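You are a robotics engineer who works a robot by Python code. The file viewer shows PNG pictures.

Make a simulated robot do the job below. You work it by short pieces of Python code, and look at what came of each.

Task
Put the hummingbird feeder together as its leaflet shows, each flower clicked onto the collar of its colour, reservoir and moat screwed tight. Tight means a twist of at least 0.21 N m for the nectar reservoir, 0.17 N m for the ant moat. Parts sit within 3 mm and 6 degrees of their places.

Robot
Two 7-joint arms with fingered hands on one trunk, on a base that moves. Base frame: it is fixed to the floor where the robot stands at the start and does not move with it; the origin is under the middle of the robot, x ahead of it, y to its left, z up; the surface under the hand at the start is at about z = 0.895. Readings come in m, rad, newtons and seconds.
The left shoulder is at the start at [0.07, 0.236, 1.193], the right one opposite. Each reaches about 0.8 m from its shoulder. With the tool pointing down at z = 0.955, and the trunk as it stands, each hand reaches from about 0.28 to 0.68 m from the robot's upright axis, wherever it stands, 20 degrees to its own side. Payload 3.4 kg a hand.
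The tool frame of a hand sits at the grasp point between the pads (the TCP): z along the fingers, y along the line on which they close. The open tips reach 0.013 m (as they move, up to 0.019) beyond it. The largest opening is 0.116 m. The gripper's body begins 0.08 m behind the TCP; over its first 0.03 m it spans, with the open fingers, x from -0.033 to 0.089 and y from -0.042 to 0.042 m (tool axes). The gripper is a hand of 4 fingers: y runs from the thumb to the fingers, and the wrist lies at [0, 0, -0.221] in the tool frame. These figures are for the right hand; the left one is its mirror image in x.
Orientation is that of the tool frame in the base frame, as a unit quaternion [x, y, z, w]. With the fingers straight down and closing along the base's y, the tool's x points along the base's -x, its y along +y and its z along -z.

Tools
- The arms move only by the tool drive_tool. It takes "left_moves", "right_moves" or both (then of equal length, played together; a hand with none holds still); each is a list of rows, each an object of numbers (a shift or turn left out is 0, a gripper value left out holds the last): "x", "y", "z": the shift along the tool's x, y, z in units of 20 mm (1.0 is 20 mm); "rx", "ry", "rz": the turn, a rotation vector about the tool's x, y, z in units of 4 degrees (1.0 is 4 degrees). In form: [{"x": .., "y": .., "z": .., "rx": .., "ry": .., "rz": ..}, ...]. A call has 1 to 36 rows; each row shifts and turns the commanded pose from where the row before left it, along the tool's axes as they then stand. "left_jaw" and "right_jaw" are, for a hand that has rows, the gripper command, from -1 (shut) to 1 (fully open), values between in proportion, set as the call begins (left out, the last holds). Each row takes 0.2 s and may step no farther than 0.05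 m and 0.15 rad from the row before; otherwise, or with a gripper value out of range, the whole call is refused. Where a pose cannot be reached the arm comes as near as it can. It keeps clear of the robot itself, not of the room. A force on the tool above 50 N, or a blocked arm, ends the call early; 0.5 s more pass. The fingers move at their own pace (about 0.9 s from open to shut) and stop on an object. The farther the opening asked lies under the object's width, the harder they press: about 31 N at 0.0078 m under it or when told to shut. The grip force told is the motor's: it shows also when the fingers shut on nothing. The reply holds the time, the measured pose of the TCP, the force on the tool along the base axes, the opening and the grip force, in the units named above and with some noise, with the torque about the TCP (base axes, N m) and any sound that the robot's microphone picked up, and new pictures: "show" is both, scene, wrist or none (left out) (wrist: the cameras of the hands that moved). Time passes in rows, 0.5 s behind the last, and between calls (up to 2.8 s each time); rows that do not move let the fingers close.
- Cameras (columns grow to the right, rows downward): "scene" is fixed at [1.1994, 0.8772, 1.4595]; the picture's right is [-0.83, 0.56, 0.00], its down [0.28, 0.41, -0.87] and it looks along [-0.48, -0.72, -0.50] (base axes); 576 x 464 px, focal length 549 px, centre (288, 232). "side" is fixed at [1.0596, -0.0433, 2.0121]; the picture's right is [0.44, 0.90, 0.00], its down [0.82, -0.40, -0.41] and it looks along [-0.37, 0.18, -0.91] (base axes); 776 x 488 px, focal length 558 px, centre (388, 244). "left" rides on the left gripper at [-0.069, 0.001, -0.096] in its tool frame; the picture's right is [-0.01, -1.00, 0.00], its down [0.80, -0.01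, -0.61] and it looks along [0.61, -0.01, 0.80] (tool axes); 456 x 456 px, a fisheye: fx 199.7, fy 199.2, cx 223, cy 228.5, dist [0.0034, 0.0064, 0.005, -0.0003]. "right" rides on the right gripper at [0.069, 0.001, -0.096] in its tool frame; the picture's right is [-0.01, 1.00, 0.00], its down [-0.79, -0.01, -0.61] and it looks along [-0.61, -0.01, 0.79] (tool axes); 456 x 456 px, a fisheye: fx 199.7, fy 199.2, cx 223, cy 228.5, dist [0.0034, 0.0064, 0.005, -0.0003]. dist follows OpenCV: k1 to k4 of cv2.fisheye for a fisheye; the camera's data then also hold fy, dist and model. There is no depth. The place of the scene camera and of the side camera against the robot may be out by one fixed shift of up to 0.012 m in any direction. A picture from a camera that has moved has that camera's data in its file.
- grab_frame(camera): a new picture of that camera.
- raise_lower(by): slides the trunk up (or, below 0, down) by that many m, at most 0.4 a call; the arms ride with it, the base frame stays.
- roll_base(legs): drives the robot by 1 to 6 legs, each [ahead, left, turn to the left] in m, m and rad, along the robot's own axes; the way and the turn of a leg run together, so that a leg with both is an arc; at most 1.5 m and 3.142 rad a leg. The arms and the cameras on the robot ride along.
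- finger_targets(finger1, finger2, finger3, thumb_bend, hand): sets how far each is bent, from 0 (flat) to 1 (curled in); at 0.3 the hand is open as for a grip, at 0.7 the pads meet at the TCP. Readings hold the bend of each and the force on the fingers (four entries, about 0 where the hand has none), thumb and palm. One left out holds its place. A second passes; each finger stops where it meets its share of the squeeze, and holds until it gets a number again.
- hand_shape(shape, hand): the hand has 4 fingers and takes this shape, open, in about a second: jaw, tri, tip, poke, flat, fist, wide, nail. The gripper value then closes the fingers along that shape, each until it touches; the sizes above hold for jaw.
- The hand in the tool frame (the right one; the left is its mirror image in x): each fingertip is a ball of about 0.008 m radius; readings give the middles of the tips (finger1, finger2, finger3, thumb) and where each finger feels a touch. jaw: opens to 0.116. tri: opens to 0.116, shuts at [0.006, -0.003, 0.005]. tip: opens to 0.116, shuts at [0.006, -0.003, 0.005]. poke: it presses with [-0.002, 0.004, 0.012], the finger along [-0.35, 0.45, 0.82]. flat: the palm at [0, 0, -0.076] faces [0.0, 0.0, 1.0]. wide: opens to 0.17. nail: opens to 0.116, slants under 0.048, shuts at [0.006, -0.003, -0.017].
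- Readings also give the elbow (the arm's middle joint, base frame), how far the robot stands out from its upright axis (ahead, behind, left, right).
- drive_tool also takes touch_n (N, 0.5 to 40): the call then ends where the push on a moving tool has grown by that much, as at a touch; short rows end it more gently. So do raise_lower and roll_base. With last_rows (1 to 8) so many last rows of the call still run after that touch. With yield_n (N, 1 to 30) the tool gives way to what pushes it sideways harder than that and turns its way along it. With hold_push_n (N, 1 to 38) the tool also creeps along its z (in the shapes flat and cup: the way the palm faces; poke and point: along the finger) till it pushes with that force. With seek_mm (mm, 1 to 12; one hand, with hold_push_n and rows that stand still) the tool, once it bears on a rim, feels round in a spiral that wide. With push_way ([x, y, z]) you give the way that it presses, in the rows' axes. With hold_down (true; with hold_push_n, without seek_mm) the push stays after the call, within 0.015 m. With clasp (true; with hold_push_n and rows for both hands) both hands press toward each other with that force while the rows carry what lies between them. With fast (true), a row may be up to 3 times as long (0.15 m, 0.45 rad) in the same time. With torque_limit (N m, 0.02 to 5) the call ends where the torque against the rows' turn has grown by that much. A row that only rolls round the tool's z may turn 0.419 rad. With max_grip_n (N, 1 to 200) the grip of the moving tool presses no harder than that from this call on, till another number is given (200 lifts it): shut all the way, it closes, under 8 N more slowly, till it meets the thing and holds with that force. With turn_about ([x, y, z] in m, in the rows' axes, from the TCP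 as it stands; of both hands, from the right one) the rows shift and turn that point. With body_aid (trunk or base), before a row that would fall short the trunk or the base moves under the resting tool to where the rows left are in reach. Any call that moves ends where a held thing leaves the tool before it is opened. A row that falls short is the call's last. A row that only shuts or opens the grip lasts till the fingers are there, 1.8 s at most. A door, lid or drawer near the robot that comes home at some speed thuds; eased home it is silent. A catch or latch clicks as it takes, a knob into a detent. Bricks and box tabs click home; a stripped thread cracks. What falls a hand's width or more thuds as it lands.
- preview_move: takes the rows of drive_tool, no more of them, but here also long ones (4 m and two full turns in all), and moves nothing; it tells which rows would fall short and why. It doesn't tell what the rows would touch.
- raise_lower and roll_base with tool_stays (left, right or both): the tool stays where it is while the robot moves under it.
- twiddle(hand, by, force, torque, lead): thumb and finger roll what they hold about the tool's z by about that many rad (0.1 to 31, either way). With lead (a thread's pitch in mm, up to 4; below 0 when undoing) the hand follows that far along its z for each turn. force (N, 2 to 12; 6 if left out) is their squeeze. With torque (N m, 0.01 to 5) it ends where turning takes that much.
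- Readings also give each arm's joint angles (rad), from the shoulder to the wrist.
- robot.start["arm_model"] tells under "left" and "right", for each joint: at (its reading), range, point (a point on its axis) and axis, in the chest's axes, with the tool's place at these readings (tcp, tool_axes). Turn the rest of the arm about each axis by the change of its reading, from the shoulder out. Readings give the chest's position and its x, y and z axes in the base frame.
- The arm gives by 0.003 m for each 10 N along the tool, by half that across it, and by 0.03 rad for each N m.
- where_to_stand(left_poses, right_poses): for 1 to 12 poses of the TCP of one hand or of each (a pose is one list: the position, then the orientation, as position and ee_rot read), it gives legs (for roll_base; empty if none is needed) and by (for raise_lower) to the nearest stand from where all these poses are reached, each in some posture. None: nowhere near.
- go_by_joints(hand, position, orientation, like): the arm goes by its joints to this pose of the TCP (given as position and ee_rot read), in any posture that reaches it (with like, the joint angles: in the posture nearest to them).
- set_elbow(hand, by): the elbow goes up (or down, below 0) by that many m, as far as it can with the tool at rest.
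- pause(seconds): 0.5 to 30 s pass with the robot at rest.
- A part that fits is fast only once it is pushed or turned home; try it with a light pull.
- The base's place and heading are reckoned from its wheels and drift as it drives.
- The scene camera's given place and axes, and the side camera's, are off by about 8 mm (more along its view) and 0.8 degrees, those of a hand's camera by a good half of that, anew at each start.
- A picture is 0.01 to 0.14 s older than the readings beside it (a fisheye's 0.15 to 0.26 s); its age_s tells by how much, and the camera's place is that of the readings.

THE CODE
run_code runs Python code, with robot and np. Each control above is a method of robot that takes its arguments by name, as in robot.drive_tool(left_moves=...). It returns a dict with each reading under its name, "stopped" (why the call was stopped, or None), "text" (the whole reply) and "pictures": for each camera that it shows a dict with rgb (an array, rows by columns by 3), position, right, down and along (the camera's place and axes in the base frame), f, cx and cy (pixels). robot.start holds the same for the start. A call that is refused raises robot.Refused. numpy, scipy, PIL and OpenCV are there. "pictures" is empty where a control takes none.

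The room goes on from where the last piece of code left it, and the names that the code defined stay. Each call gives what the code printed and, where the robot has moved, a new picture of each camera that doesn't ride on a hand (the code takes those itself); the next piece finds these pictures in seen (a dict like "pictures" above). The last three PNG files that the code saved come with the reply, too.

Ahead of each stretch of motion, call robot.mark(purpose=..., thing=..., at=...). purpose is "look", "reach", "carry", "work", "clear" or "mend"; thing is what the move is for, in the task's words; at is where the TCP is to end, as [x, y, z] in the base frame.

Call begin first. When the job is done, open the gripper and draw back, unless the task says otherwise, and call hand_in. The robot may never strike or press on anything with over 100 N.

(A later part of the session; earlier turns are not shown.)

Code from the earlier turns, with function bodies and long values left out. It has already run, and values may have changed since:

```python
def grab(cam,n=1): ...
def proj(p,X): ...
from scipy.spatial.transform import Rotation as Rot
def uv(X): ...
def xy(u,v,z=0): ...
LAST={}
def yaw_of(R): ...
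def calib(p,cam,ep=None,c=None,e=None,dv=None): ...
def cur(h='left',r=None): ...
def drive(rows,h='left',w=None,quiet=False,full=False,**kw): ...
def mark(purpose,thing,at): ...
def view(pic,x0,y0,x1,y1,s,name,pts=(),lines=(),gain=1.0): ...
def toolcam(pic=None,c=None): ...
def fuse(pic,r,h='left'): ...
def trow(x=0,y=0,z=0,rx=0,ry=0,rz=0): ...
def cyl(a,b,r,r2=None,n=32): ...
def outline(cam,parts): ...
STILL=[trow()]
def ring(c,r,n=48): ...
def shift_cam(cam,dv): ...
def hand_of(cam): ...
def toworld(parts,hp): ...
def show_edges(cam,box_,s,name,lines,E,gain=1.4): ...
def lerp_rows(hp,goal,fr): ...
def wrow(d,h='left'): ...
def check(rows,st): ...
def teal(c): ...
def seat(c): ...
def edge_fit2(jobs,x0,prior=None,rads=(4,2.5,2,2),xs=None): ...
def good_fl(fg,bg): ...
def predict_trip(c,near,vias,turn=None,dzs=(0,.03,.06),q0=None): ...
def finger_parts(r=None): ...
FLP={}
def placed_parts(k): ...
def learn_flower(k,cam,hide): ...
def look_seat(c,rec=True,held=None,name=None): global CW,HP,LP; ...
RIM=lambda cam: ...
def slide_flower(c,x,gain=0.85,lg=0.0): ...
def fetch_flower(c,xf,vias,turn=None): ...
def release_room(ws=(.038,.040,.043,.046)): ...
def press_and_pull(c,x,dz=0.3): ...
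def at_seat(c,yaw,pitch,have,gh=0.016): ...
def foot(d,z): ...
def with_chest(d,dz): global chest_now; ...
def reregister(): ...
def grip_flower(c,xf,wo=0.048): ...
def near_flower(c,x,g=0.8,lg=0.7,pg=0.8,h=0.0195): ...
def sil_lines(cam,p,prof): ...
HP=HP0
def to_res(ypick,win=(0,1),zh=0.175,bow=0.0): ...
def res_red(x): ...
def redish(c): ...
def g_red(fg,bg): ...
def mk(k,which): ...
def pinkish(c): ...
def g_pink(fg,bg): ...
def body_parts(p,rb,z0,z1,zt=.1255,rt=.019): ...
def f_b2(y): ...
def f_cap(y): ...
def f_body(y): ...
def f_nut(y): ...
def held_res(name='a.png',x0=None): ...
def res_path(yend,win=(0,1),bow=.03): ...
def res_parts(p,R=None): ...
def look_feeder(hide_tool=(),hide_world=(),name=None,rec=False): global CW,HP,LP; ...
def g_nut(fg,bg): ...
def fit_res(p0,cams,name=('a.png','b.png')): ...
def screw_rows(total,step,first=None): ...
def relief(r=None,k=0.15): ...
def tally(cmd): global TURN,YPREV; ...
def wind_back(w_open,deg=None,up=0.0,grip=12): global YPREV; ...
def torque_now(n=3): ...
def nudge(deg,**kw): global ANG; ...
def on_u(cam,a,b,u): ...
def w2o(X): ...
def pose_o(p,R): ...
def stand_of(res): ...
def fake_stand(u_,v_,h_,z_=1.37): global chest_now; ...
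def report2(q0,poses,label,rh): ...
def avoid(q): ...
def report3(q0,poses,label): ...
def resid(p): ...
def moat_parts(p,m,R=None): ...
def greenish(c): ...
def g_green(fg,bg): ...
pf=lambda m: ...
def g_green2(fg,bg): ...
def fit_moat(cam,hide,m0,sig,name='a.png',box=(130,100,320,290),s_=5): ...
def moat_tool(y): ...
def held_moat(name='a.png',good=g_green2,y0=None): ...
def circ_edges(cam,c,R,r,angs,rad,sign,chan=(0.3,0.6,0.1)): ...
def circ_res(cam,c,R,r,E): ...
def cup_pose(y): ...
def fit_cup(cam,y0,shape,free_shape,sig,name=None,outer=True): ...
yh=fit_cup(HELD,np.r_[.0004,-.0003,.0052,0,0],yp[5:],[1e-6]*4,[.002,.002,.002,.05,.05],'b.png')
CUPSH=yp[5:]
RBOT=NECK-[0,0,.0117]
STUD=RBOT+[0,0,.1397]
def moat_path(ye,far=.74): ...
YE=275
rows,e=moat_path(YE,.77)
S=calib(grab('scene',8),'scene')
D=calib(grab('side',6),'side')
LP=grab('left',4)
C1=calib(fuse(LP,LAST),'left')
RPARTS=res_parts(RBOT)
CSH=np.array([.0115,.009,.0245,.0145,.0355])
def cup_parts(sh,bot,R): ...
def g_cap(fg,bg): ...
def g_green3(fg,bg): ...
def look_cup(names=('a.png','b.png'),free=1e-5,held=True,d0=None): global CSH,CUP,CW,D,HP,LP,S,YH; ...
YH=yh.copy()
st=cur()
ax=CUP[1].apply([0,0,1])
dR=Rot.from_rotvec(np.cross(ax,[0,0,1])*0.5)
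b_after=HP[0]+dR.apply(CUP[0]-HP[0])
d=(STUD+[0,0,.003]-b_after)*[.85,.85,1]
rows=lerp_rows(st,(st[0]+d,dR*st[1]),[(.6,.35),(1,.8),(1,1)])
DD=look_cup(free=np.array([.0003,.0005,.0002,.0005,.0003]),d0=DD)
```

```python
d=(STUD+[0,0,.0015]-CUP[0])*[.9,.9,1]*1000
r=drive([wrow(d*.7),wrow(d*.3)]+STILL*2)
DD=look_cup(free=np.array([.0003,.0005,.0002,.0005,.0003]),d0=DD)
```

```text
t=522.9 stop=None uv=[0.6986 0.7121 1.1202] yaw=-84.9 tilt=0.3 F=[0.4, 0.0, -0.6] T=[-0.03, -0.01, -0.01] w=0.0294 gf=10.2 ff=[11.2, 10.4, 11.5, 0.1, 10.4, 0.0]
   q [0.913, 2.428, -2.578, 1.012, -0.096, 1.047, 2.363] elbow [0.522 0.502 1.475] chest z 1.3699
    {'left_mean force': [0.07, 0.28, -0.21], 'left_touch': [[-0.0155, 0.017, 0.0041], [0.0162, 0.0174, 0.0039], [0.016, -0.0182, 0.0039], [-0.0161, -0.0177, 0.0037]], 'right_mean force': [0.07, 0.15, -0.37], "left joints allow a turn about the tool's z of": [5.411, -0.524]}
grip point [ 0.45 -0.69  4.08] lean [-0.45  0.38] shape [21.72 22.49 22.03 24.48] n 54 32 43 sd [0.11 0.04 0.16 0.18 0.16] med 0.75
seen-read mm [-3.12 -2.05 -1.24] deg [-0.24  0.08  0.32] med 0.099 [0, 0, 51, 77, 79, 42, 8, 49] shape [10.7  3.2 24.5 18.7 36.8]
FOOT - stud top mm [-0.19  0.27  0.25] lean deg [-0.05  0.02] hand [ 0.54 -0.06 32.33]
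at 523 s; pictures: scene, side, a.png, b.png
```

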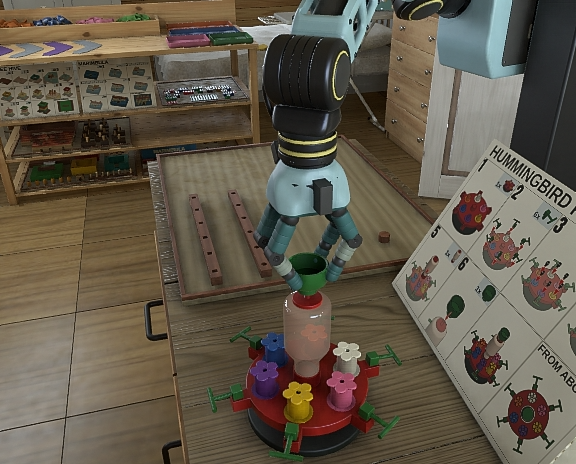

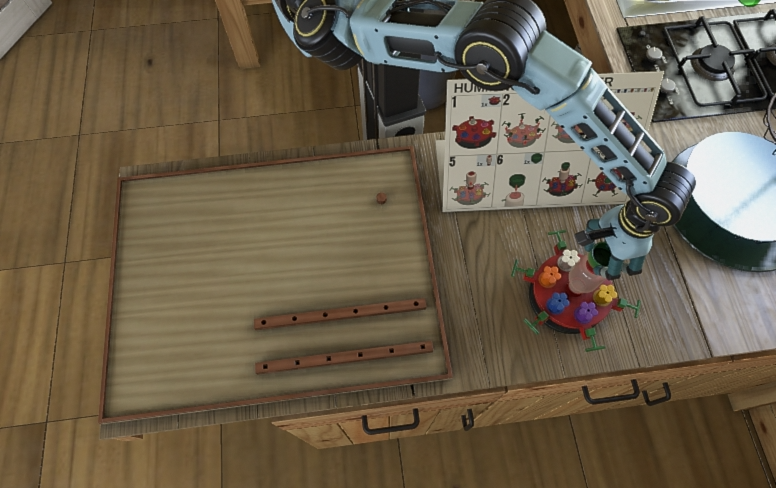

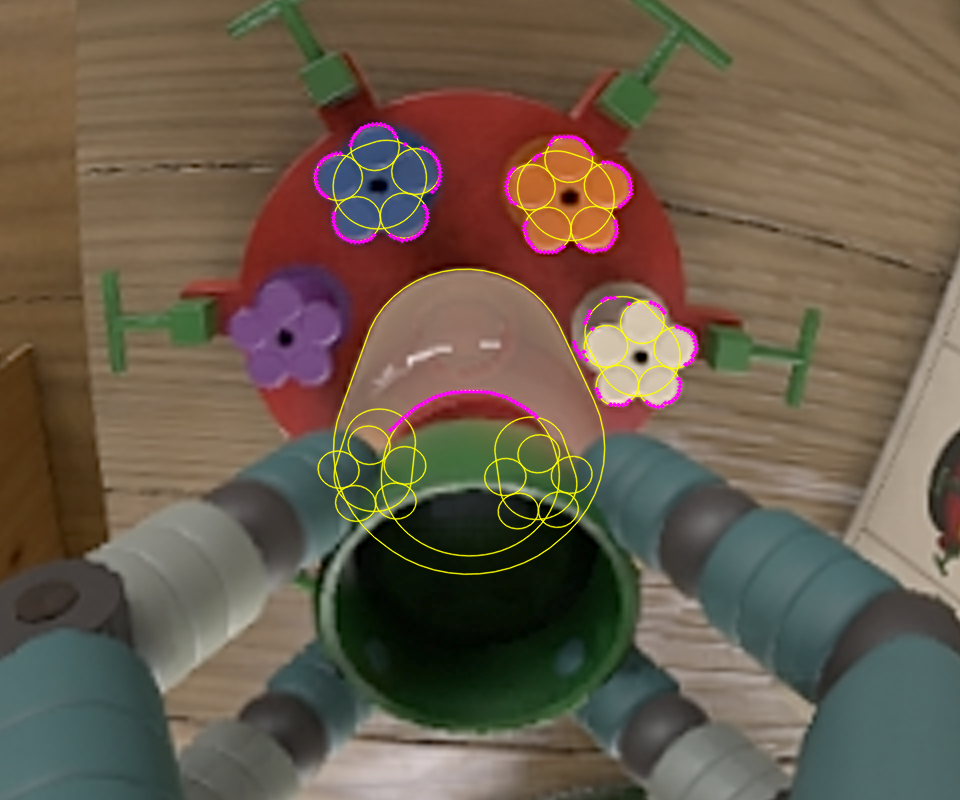

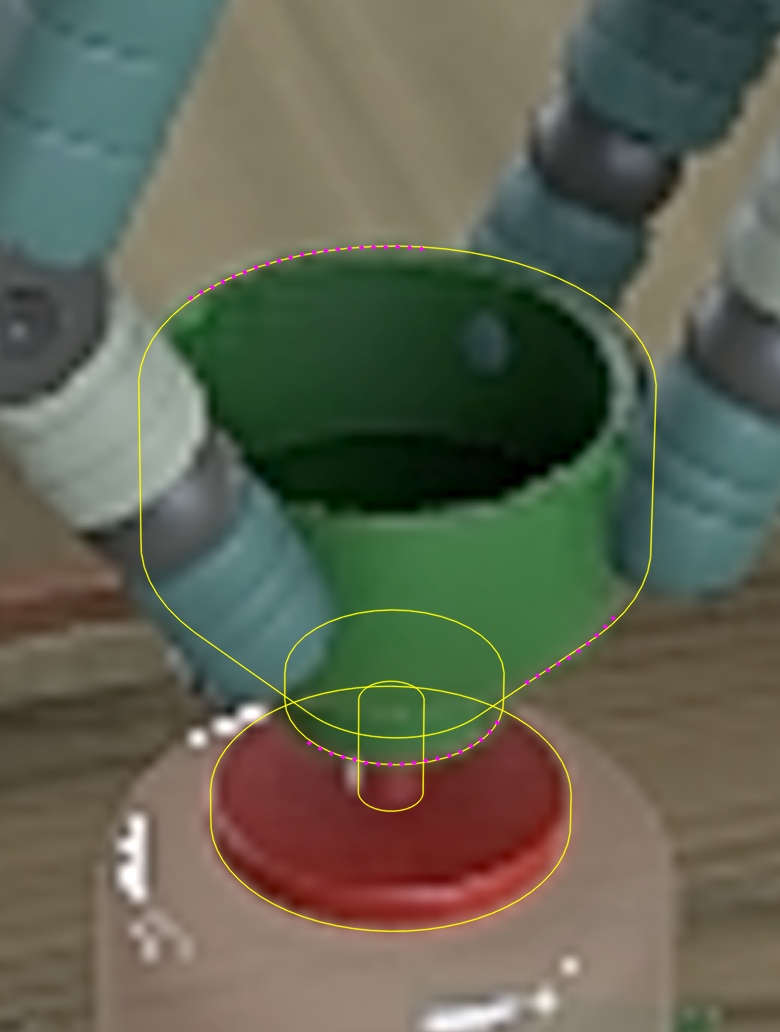

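```python
mark('work','ant moat',STUD+[0,0,.022])
z0=cur()[0][2]
r=drive([trow(z=0.6)]+STILL*5,hold_push_n=3)
print('sank mm',round((z0-cur()[0][2])*1000,1))
DD=look_cup(free=np.array([.0003,.0005,.0002,.0005,.0003]),d0=DD)
```

```text
t=524.8 stop=None uv=[0.6982 0.7139 1.1148] yaw=-84.9 tilt=0.3 F=[0.2, 0.2, -0.8] T=[0.03, -0.07, 0.02] w=0.0293 gf=10.3 ff=[11.0, 10.6, 11.1, 0.0, 10.4, 0.1]
   q [0.935, 2.431, -2.578, 1.011, -0.117, 1.037, 2.372] elbow [0.522 0.504 1.466] chest z 1.3707
    {'left_mean force': [0.31, 0.21, -0.17], 'left_touch': [[-0.0154, 0.0167, 0.0043], [0.0153, 0.0167, 0.0037], [0.0158, -0.0179, 0.0034], [-0.0157, -0.0179, 0.0038]], 'right_mean force': [0.05, -0.08, -0.07], "left joints allow a turn about the tool's z of": [5.411, -0.524]}
sank mm 5.4
grip point [ 0.56 -0.71  4.16] lean [-0.46  0.72] shape [21.72 22.49 22.03 24.48] n 54 34 42 sd [0.12 0.04 0.17 0.18 0.18] med 0.84
seen-read mm [-2.85 -3.03 -1.53] deg [-0.48  0.4   0.39] med 0.126 [0, 0, 51, 78, 83, 37, 14, 48] shape [10.8  3.1 24.5 18.5 36.7]
FOOT - stud top mm [ 0.1   1.41 -6.  ] lean deg [ 0.3  -0.13] hand [ 1.05  0.9  26.16]
at 525 s; pictures: scene, side, a.png, b.png
```

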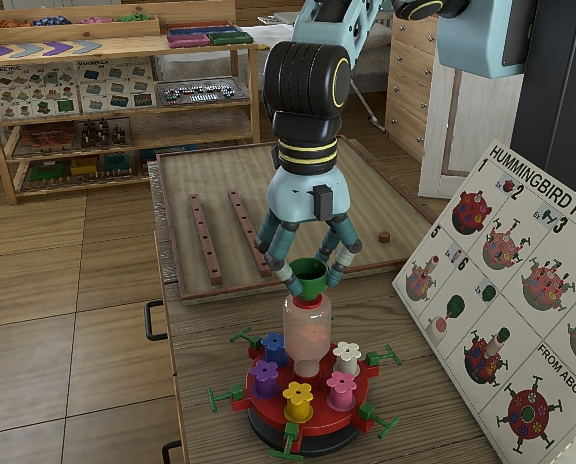

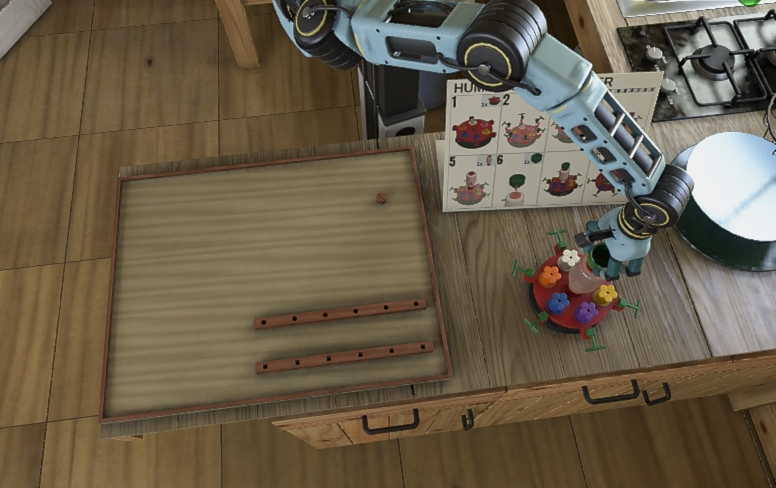

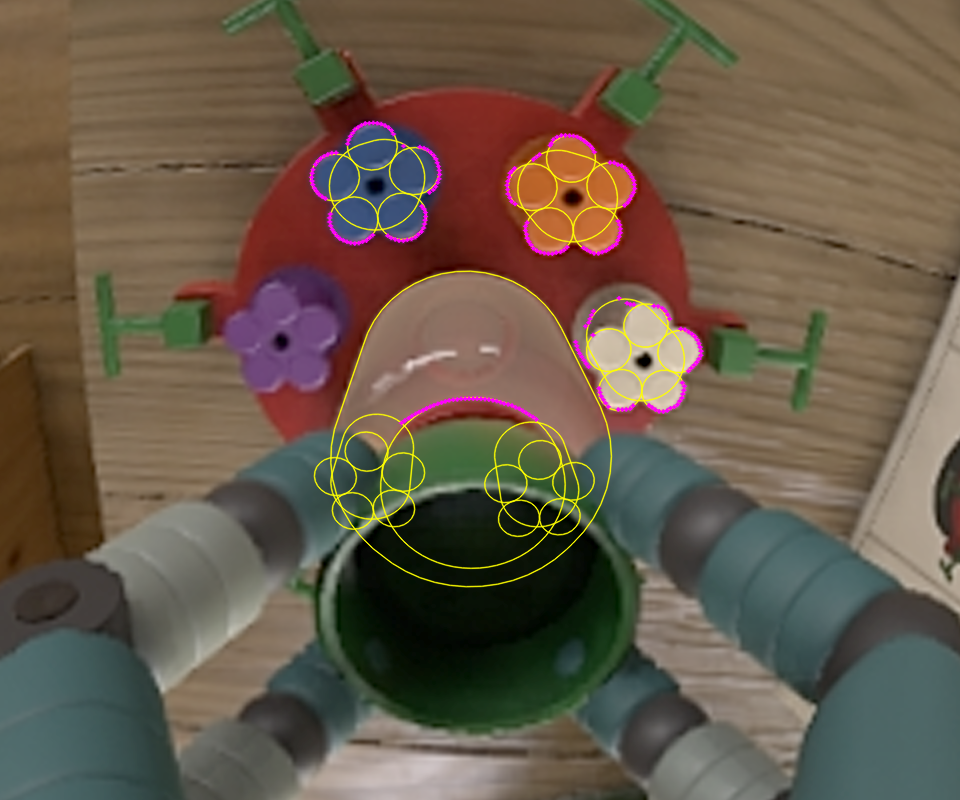

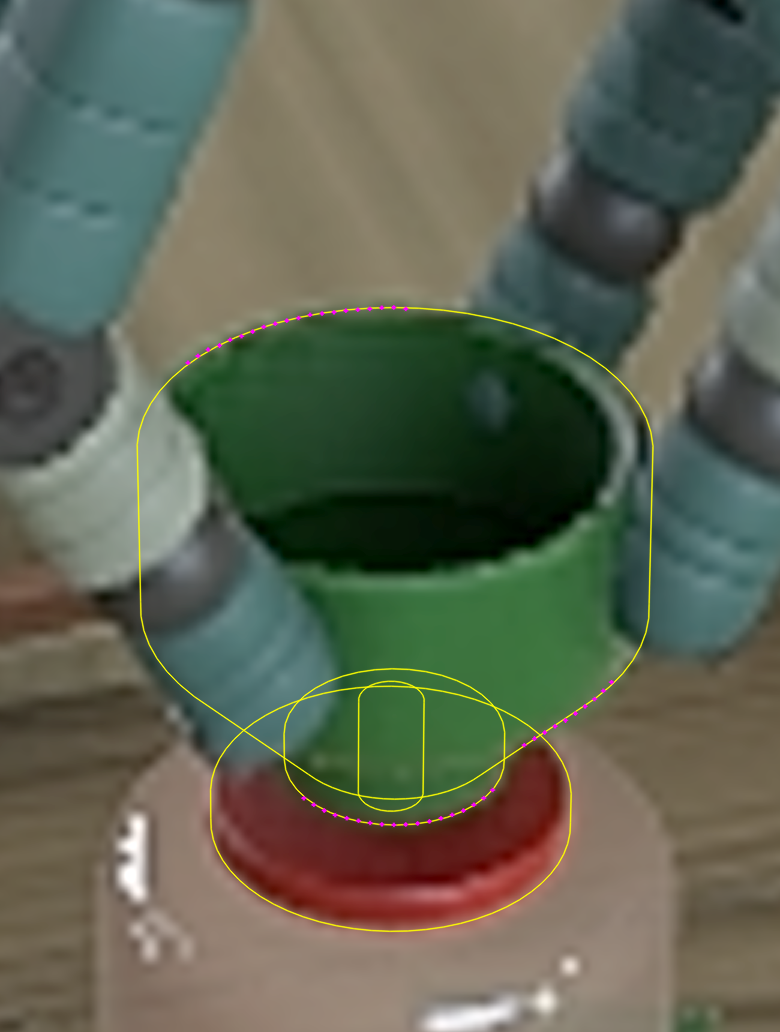

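```python
z0=cur()[0][2]
r=drive([wrow((xy(-.0002,-.0009,0)-xy(0,0,0))*1000)]+STILL*4,hold_push_n=3)
print('sank mm',round((z0-cur()[0][2])*1000,1))
DD=look_cup(free=np.array([.0003,.0005,.0002,.0005,.0003]),d0=DD)
```

```text
t=526.4 stop=None uv=[0.698  0.7136 1.1143] yaw=-84.9 tilt=0.1 F=[1.3, 1.0, 3.3] T=[0.04, 0.0, 0.0] w=0.03 gf=9.9 ff=[11.3, 11.5, 12.0, 0.1, 10.0, 0.1]
   q [0.935, 2.431, -2.576, 1.012, -0.122, 1.033, 2.375] elbow [0.522 0.504 1.466] chest z 1.3706
    {'left_mean force': [2.15, 1.71, 3.02], 'left_touch': [[-0.015, 0.0169, 0.0042], [0.0156, 0.0168, 0.003], [0.016, -0.0178, 0.0041], [-0.0151, -0.0183, 0.004]], 'right_mean force': [0.03, 0.06, 0.16], "left joints allow a turn about the tool's z of": [5.411, -0.524]}
sank mm 0.5
grip point [ 0.58 -0.56  3.75] lean [-0.75  0.73] shape [21.72 22.49 22.03 24.48] n 54 28 43 sd [0.13 0.04 0.19 0.17 0.19] med 0.99
seen-read mm [-2.47 -1.81 -1.74] deg [-0.33  0.26  0.41] med 0.115 [0, 0, 55, 77, 83, 36, 11, 49] shape [10.7  3.  24.5 18.5 36.8]
FOOT - stud top mm [ 0.16  1.26 -6.05] lean deg [-0.23 -0.35] hand [ 0.68  0.6  25.69]
at 526 s; pictures: scene, side, a.png, b.png
```

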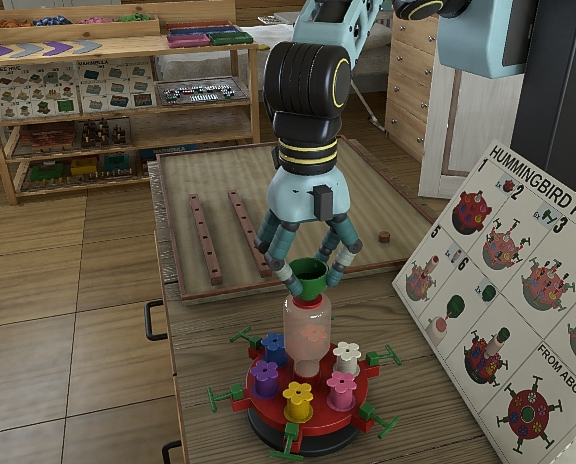

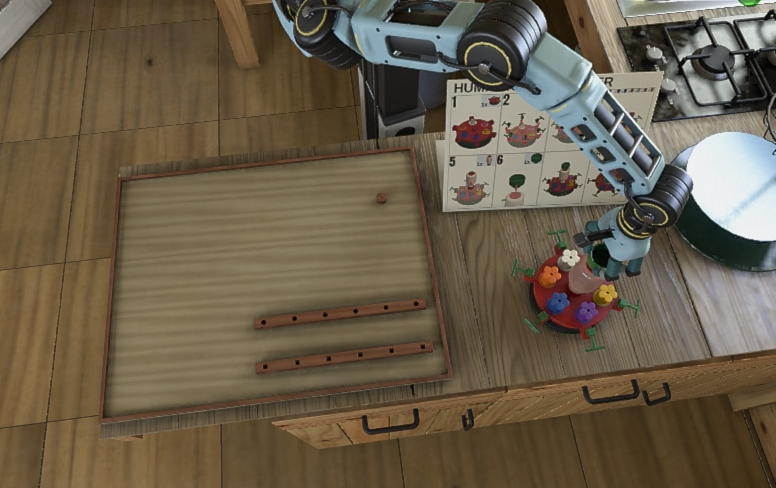

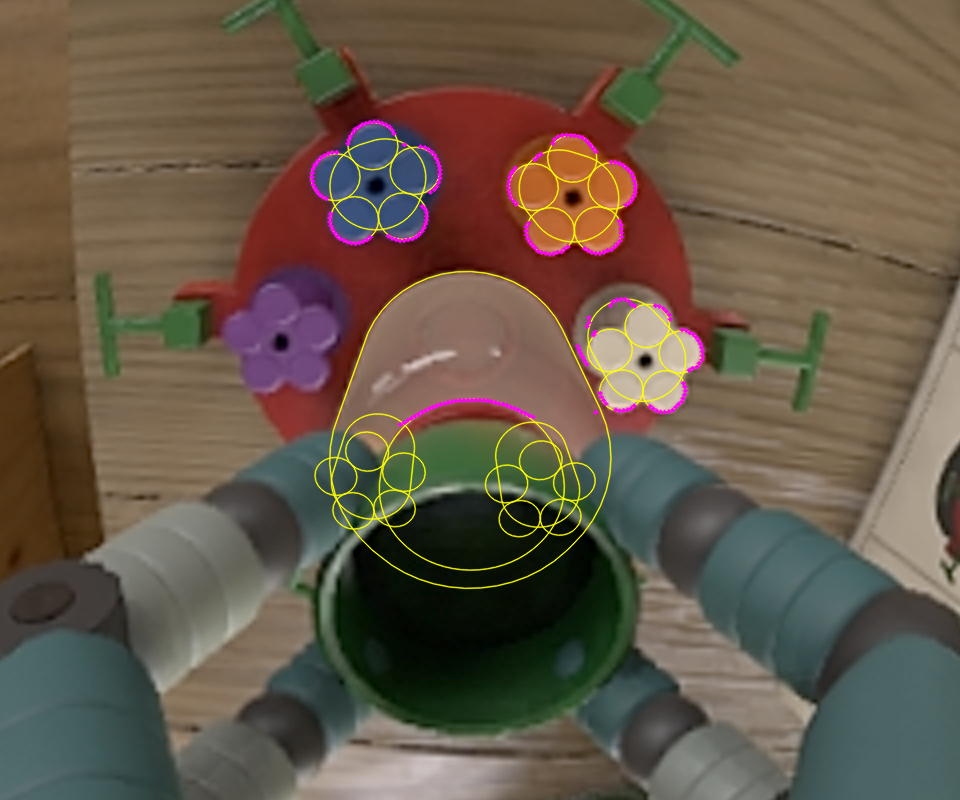

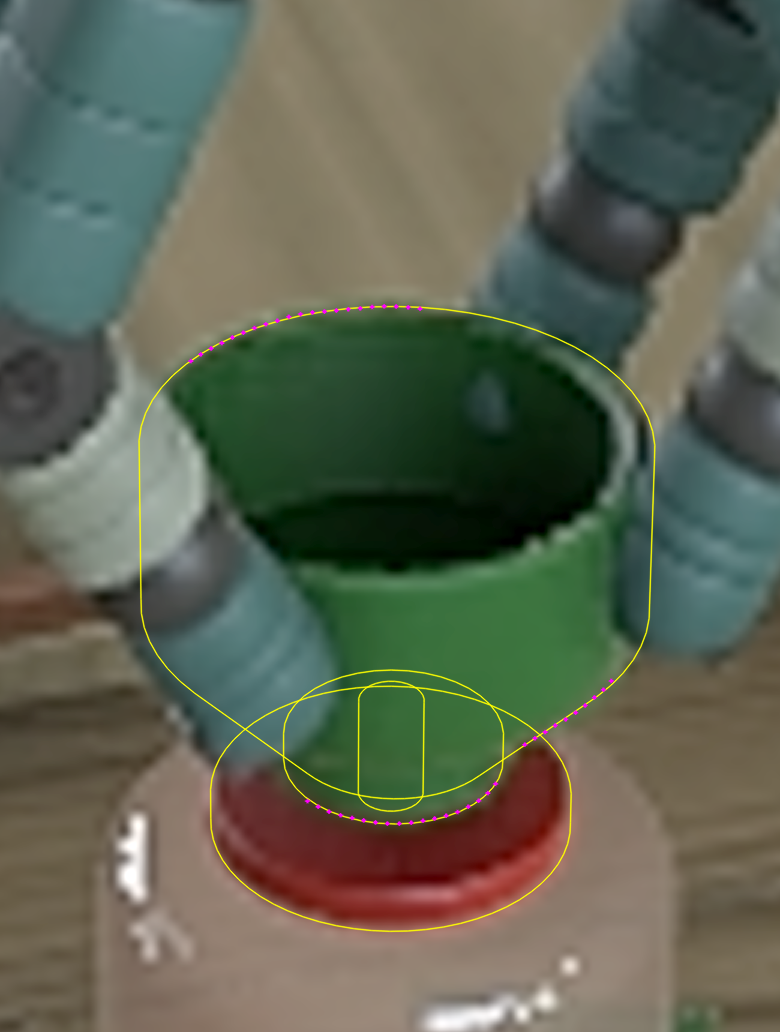

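```python
ZS0=cur()[0][2]; TURN=0.; YPREV=yaw_of(cur()[1]); ZC0=CUP[0][2]
rows=screw_rows(285,12,relief(k=0.15))
print(robot.preview_move(left_moves=rows)['text'][:200])
j_a=LAST['left_joint angles'][6]
r=drive(rows+STILL*2,hold_push_n=3,torque_limit=0.10,max_grip_n=7); tally(np.degrees(j_a-LAST['left_joint angles'][6]))
DD=look_cup(free=np.array([.0001]*5),d0=DD)
print('cup sank',round((ZC0-CUP[0][2])*1000,2))
```

```text
every row is in reach
left fingertips at the last pose, as now bent (base frame): [[0.921, 0.435, 1.108], [0.889, 0.455, 1.108], [0.867, 0.417, 1.109], [0.9, 0.398, 1.109]]
t=532.3 stop=None uv=[0.6987 0.7121 1.1134] yaw=-10.0 tilt=0.5 F=[1.2, 2.7, 2.8] T=[0.06, -0.03, 0.07] w=0.0306 gf=7.0 ff=[8.1, 9.2, 7.7, 0.1, 7.8, 0.1]
   q [1.1, 2.583, -2.328, 1.007, -0.574, 1.101, -2.405] elbow [0.485 0.528 1.451] chest z 1.3706
    {'left_mean force': [1.66, 2.59, 2.5], 'left_touch': [[-0.0145, 0.0174, 0.0044], [0.0164, 0.0172, 0.0041], [0.0154, -0.0178, 0.0043], [-0.0155, -0.0181, 0.0038]], 'right_mean force': [-0.01, -0.19, 0.35], "left joints allow a turn about the tool's z of": [0.524, -5.585]}
turned 285.2, in all 285.2 deg; sunk 0.90 mm; heard None
grip point [ 0.37 -0.25  3.63] lean [-0.44 -0.05] shape [21.72 22.49 22.03 24.48] n 54 30 44 sd [0.14 0.04 0.2  0.18 0.19] med 1.0
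seen-read mm [-3.62 -1.04 -1.74] deg [-0.71  0.11  0.34] med 0.12 [72, 8, 0, 31, 64, 33, 0, 24] shape [10.8  3.  24.5 18.6 36.8]
FOOT - stud top mm [-0.71  0.56 -7.35] lean deg [0.48 0.58] hand [-0.03  1.08 24.26]
cup sank 1.3
at 532 s; pictures: scene, side, a.png, b.png
```

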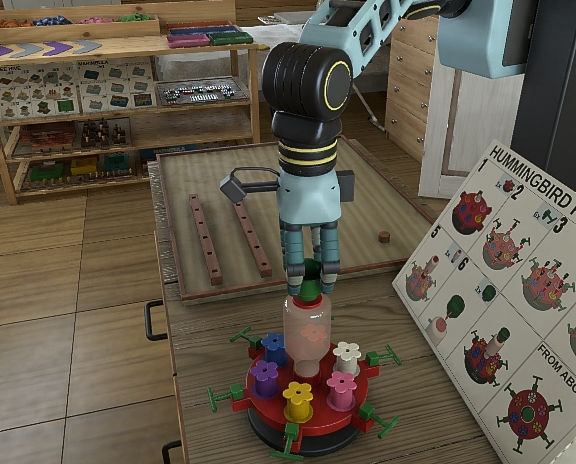

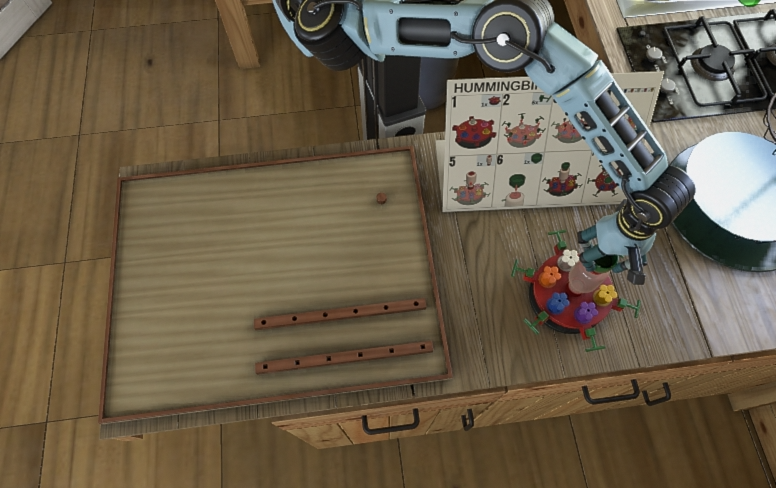

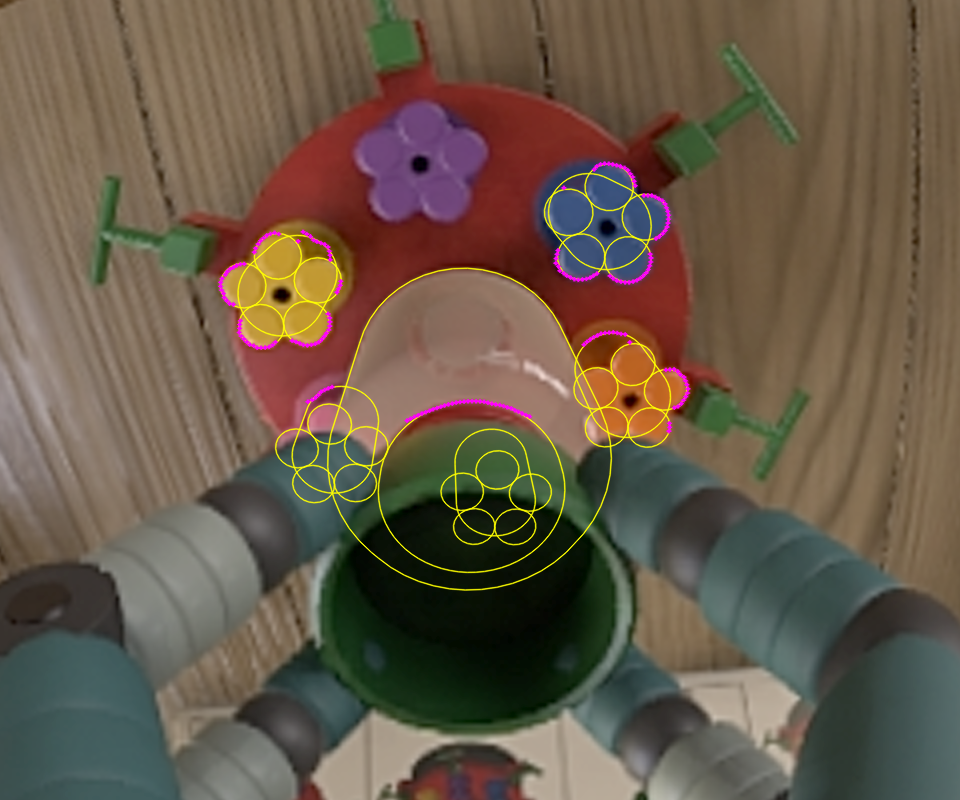

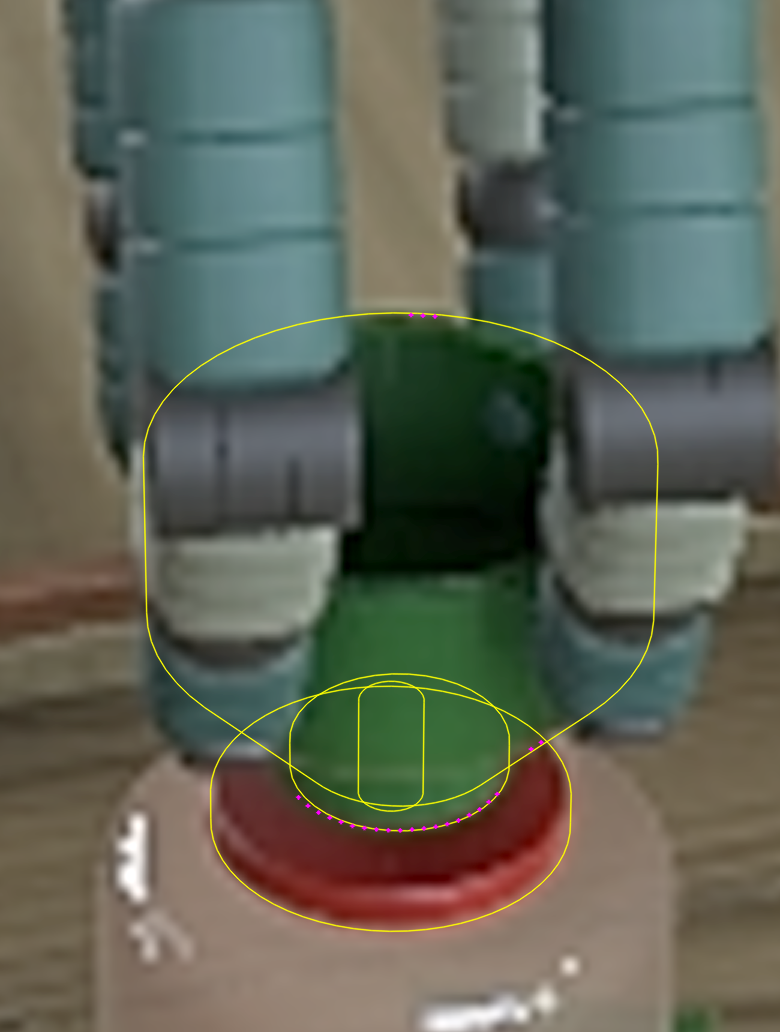

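```python
def wind_back2(deg,grip,up=0.9,w_open=0.047):
    global YPREV
    rl=relief(k=0.15); rl['z']-=up/20
    n=int(np.ceil((deg-12)/23.5)); rows=[rl,trow(rz=-12)]+[trow(rz=-(deg-12)/n) for _ in range(n)]
    t=robot.preview_move(left_moves=rows)['text']; assert 'every row is in reach' in t,t
    r=drive(rows,w=w_open); assert r['stopped'] is None
    r=drive(STILL*2,w=0.0,max_grip_n=grip); YPREV=yaw_of(cur()[1]); return r
def stroke(deg,step,push=2.2,lim=0.10):
    j_a=LAST['left_joint angles'][6]; rows=screw_rows(deg,step,relief(k=0.12))
    r=drive(rows+STILL*min(2,36-len(rows)),hold_push_n=push,torque_limit=lim); tally(np.degrees(j_a-LAST['left_joint angles'][6])); return r
r=wind_back2(305,5)
print(r['left_fingertips'])
r=stroke(320,14)
DD=look_cup(free=np.array([.0001]*5),d0=DD)
print('cup sank',round((ZC0-CUP[0][2])*1000,2))
```

```text
t=535.9 stop=None uv=[0.698  0.7118 1.1109] yaw=-65.1 tilt=0.3 F=[0.6, 0.1, 0.1] T=[0.02, -0.01, 0.03] w=0.0478 gf=0.0 ff=[0.0, 0.0, 0.0, 0.0, 0.0, 0.1]
   q [0.942, 2.429, -2.58, 1.012, -0.124, 1.031, 2.723] elbow [0.521 0.503 1.467] chest z 1.3711
    {"left joints allow a turn about the tool's z of": [5.76, -0.175]}
t=537.3 stop=None uv=[0.6977 0.712  1.1112] yaw=-65.0 tilt=0.5 F=[1.0, 0.7, 0.0] T=[-0.03, 0.01, 0.0] w=0.034 gf=3.9 ff=[2.3, 3.6, 3.4, 0.1, 1.7, 0.0]
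   q [0.939, 2.429, -2.578, 1.016, -0.122, 1.03, 2.723] elbow [0.519 0.505 1.469] chest z 1.3711
    {'left_mean force': [0.19, -0.05, 0.23], 'left_touch': [[-0.0142, 0.0198, 0.0044], [0.0158, 0.0193, 0.0043], [0.0146, -0.0199, 0.0039], [-0.013, -0.0184, 0.0038]], 'right_mean force': [-0.24, -0.21, -0.04], "left joints allow a turn about the tool's z of": [5.76, -0.175]}
[[-0.0193, 0.0237, 0.0035], [0.0196, 0.0252, 0.0046], [0.0188, -0.0255, 0.0041], [-0.0191, -0.0245, 0.0045]]
t=542.6 stop=None uv=[0.6963 0.7117 1.1111] yaw=-25.2 tilt=0.5 F=[3.0, -0.6, 3.0] T=[0.01, -0.03, 0.01] w=0.0336 gf=5.3 ff=[4.0, 5.3, 4.3, 0.1, 5.1, 0.1]
   q [1.103, 2.583, -2.335, 1.011, -0.572, 1.091, -2.669] elbow [0.485 0.529 1.455] chest z 1.3711
    {'left_mean force': [2.0, -0.04, 1.71], 'left_touch': [[-0.0139, 0.0194, 0.0039], [0.016, 0.02, 0.0038], [0.0136, -0.0198, 0.0039], [-0.0145, -0.0185, 0.0024]], 'right_mean force': [-0.17, -0.02, -0.3], "left joints allow a turn about the tool's z of": [0.175, -5.76]}
turned 320.2, in all 605.4 deg; sunk 3.20 mm; heard None
grip point [0.75 0.22 1.79] lean [-0.26 -0.21] shape [21.72 22.49 22.03 24.48] n 54 37 42 sd [0.12 0.04 0.17 0.17 0.15] med 0.8
seen-read mm [-2.51 -1.1  -2.63] deg [-0.42  0.04  1.06] med 0.154 [71, 0, 0, 60, 77, 33, 0, 22] shape [11.4  3.  24.5 18.6 36.7]
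FOOT - stud top mm [-0.66  0.49 -8.29] lean deg [0.18 0.5 ] hand [ 0.04  0.24 21.5 ]
cup sank 2.24
at 543 s; pictures: scene, side, a.png, b.png
```

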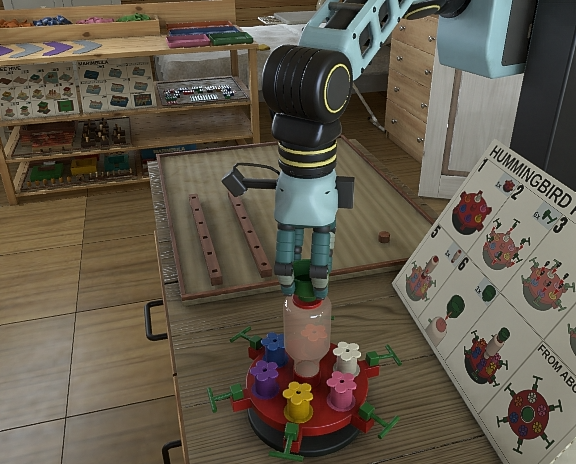

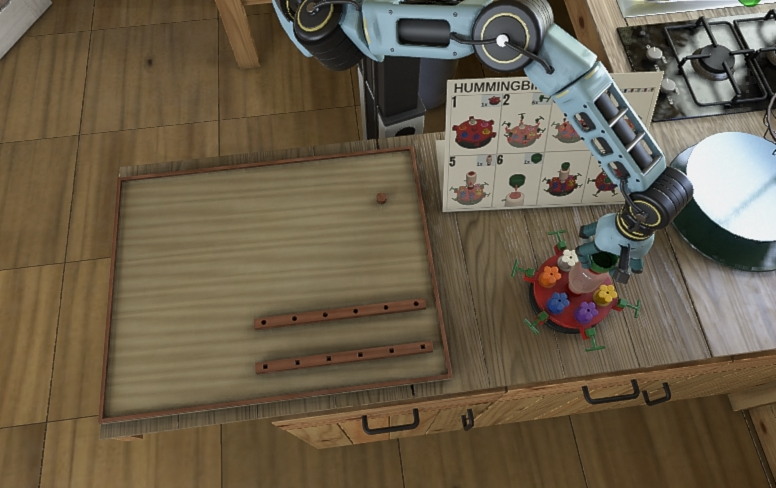

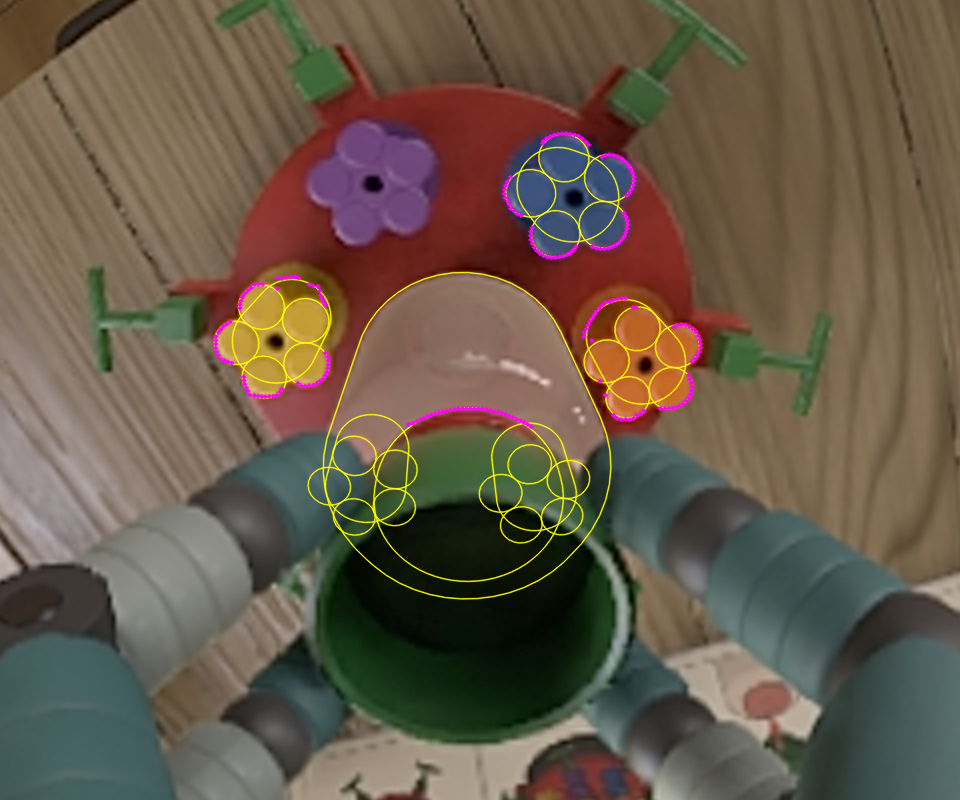

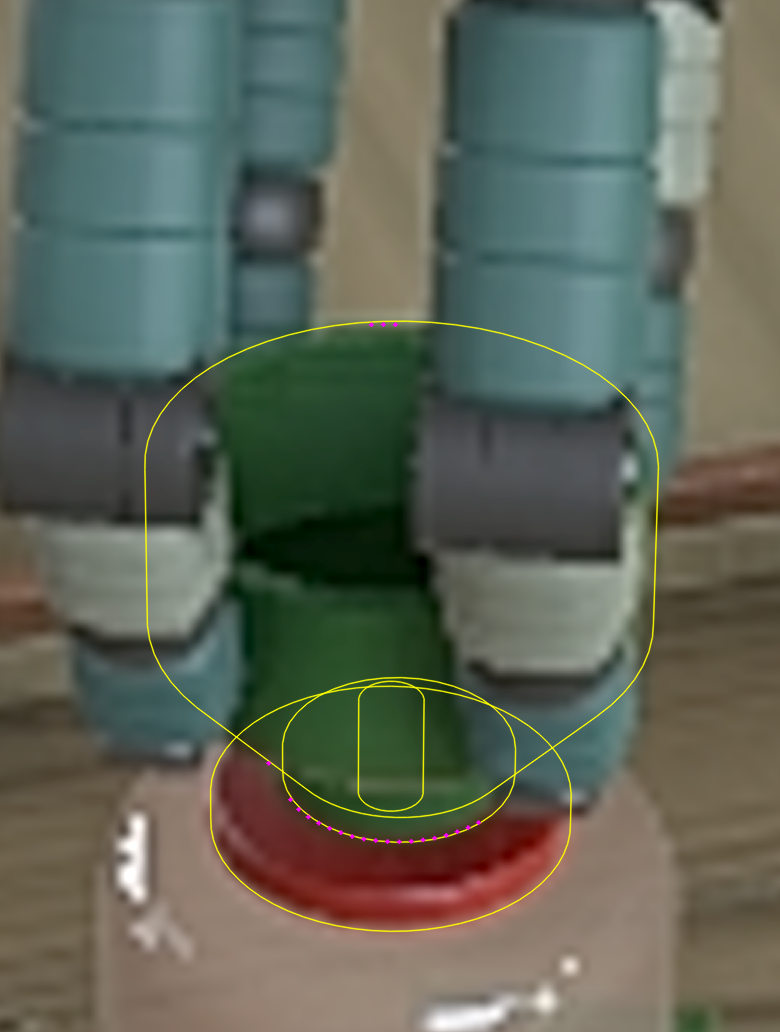

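```python
r=wind_back2(320,4.5,up=2.2)
r=stroke(320,10,push=2.0)
DD=look_cup(free=np.array([.00005]*5),d0=DD)
print('cup sank',round((ZC0-CUP[0][2])*1000,2))
```

```text
t=546.3 stop=None uv=[0.6978 0.7103 1.1108] yaw=-64.8 tilt=0.3 F=[0.0, -1.5, 0.8] T=[0.01, 0.0, 0.0] w=0.046 gf=0.1 ff=[0.0, 0.0, 0.0, 0.0, 0.0, 0.1]
   q [0.944, 2.429, -2.58, 1.014, -0.126, 1.026, 2.726] elbow [0.521 0.506 1.466] chest z 1.3709
    {"left joints allow a turn about the tool's z of": [5.76, -0.175]}
t=547.9 stop=None uv=[0.6978 0.7103 1.1104] yaw=-65.0 tilt=0.3 F=[-1.2, 0.5, 0.5] T=[0.02, -0.02, -0.01] w=0.0295 gf=4.6 ff=[3.7, 3.6, 3.9, 0.0, 4.4, 0.0]
   q [0.942, 2.429, -2.578, 1.016, -0.126, 1.025, 2.724] elbow [0.521 0.506 1.466] chest z 1.3703
    {'left_mean force': [-0.24, 0.13, 0.02], 'left_touch': [[-0.0151, 0.0184, 0.0037], [0.0152, 0.0192, 0.0038], [0.0159, -0.0174, 0.0041], [-0.0161, -0.0169, 0.0045]], 'right_mean force': [0.1, -0.1, 0.02], "left joints allow a turn about the tool's z of": [5.76, -0.175]}
t=554.9 stop=None uv=[0.6972 0.7127 1.1084] yaw=-24.9 tilt=0.6 F=[-0.3, -0.4, 1.4] T=[0.02, 0.0, 0.04] w=0.029 gf=3.9 ff=[4.1, 5.3, 4.3, 0.1, 5.4, 0.0]
   q [1.114, 2.58, -2.337, 0.998, -0.569, 1.096, -2.67] elbow [0.484 0.531 1.452] chest z 1.3703
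    {'left_mean force': [0.58, -0.26, 1.43], 'left_touch': [[-0.0151, 0.0175, 0.0037], [0.0155, 0.0188, 0.0039], [0.0147, -0.0173, 0.0032], [-0.0156, -0.0167, 0.0036]], 'right_mean force': [0.11, -0.29, -0.2], "left joints allow a turn about the tool's z of": [0.175, -5.76]}
turned 320.0, in all 925.3 deg; sunk 5.90 mm; heard None
grip point [1.   0.15 1.53] lean [-0.51  0.25] shape [21.72 22.49 22.03 24.48] n 54 39 42 sd [0.11 0.03 0.15 0.15 0.14] med 0.69
seen-read mm [-2.98 -1.56 -1.75] deg [-0.46  0.08  1.09] med 0.13 [70, 0, 0, 48, 79, 32, 0, 23] shape [11.4  3.  24.5 18.6 36.7]
FOOT - stud top mm [-0.95  0.6  -9.56] lean deg [0.25 0.45] hand [ 0.04  0.31 19.98]
cup sank 3.5
at 555 s; pictures: scene, side, a.png, b.png
```

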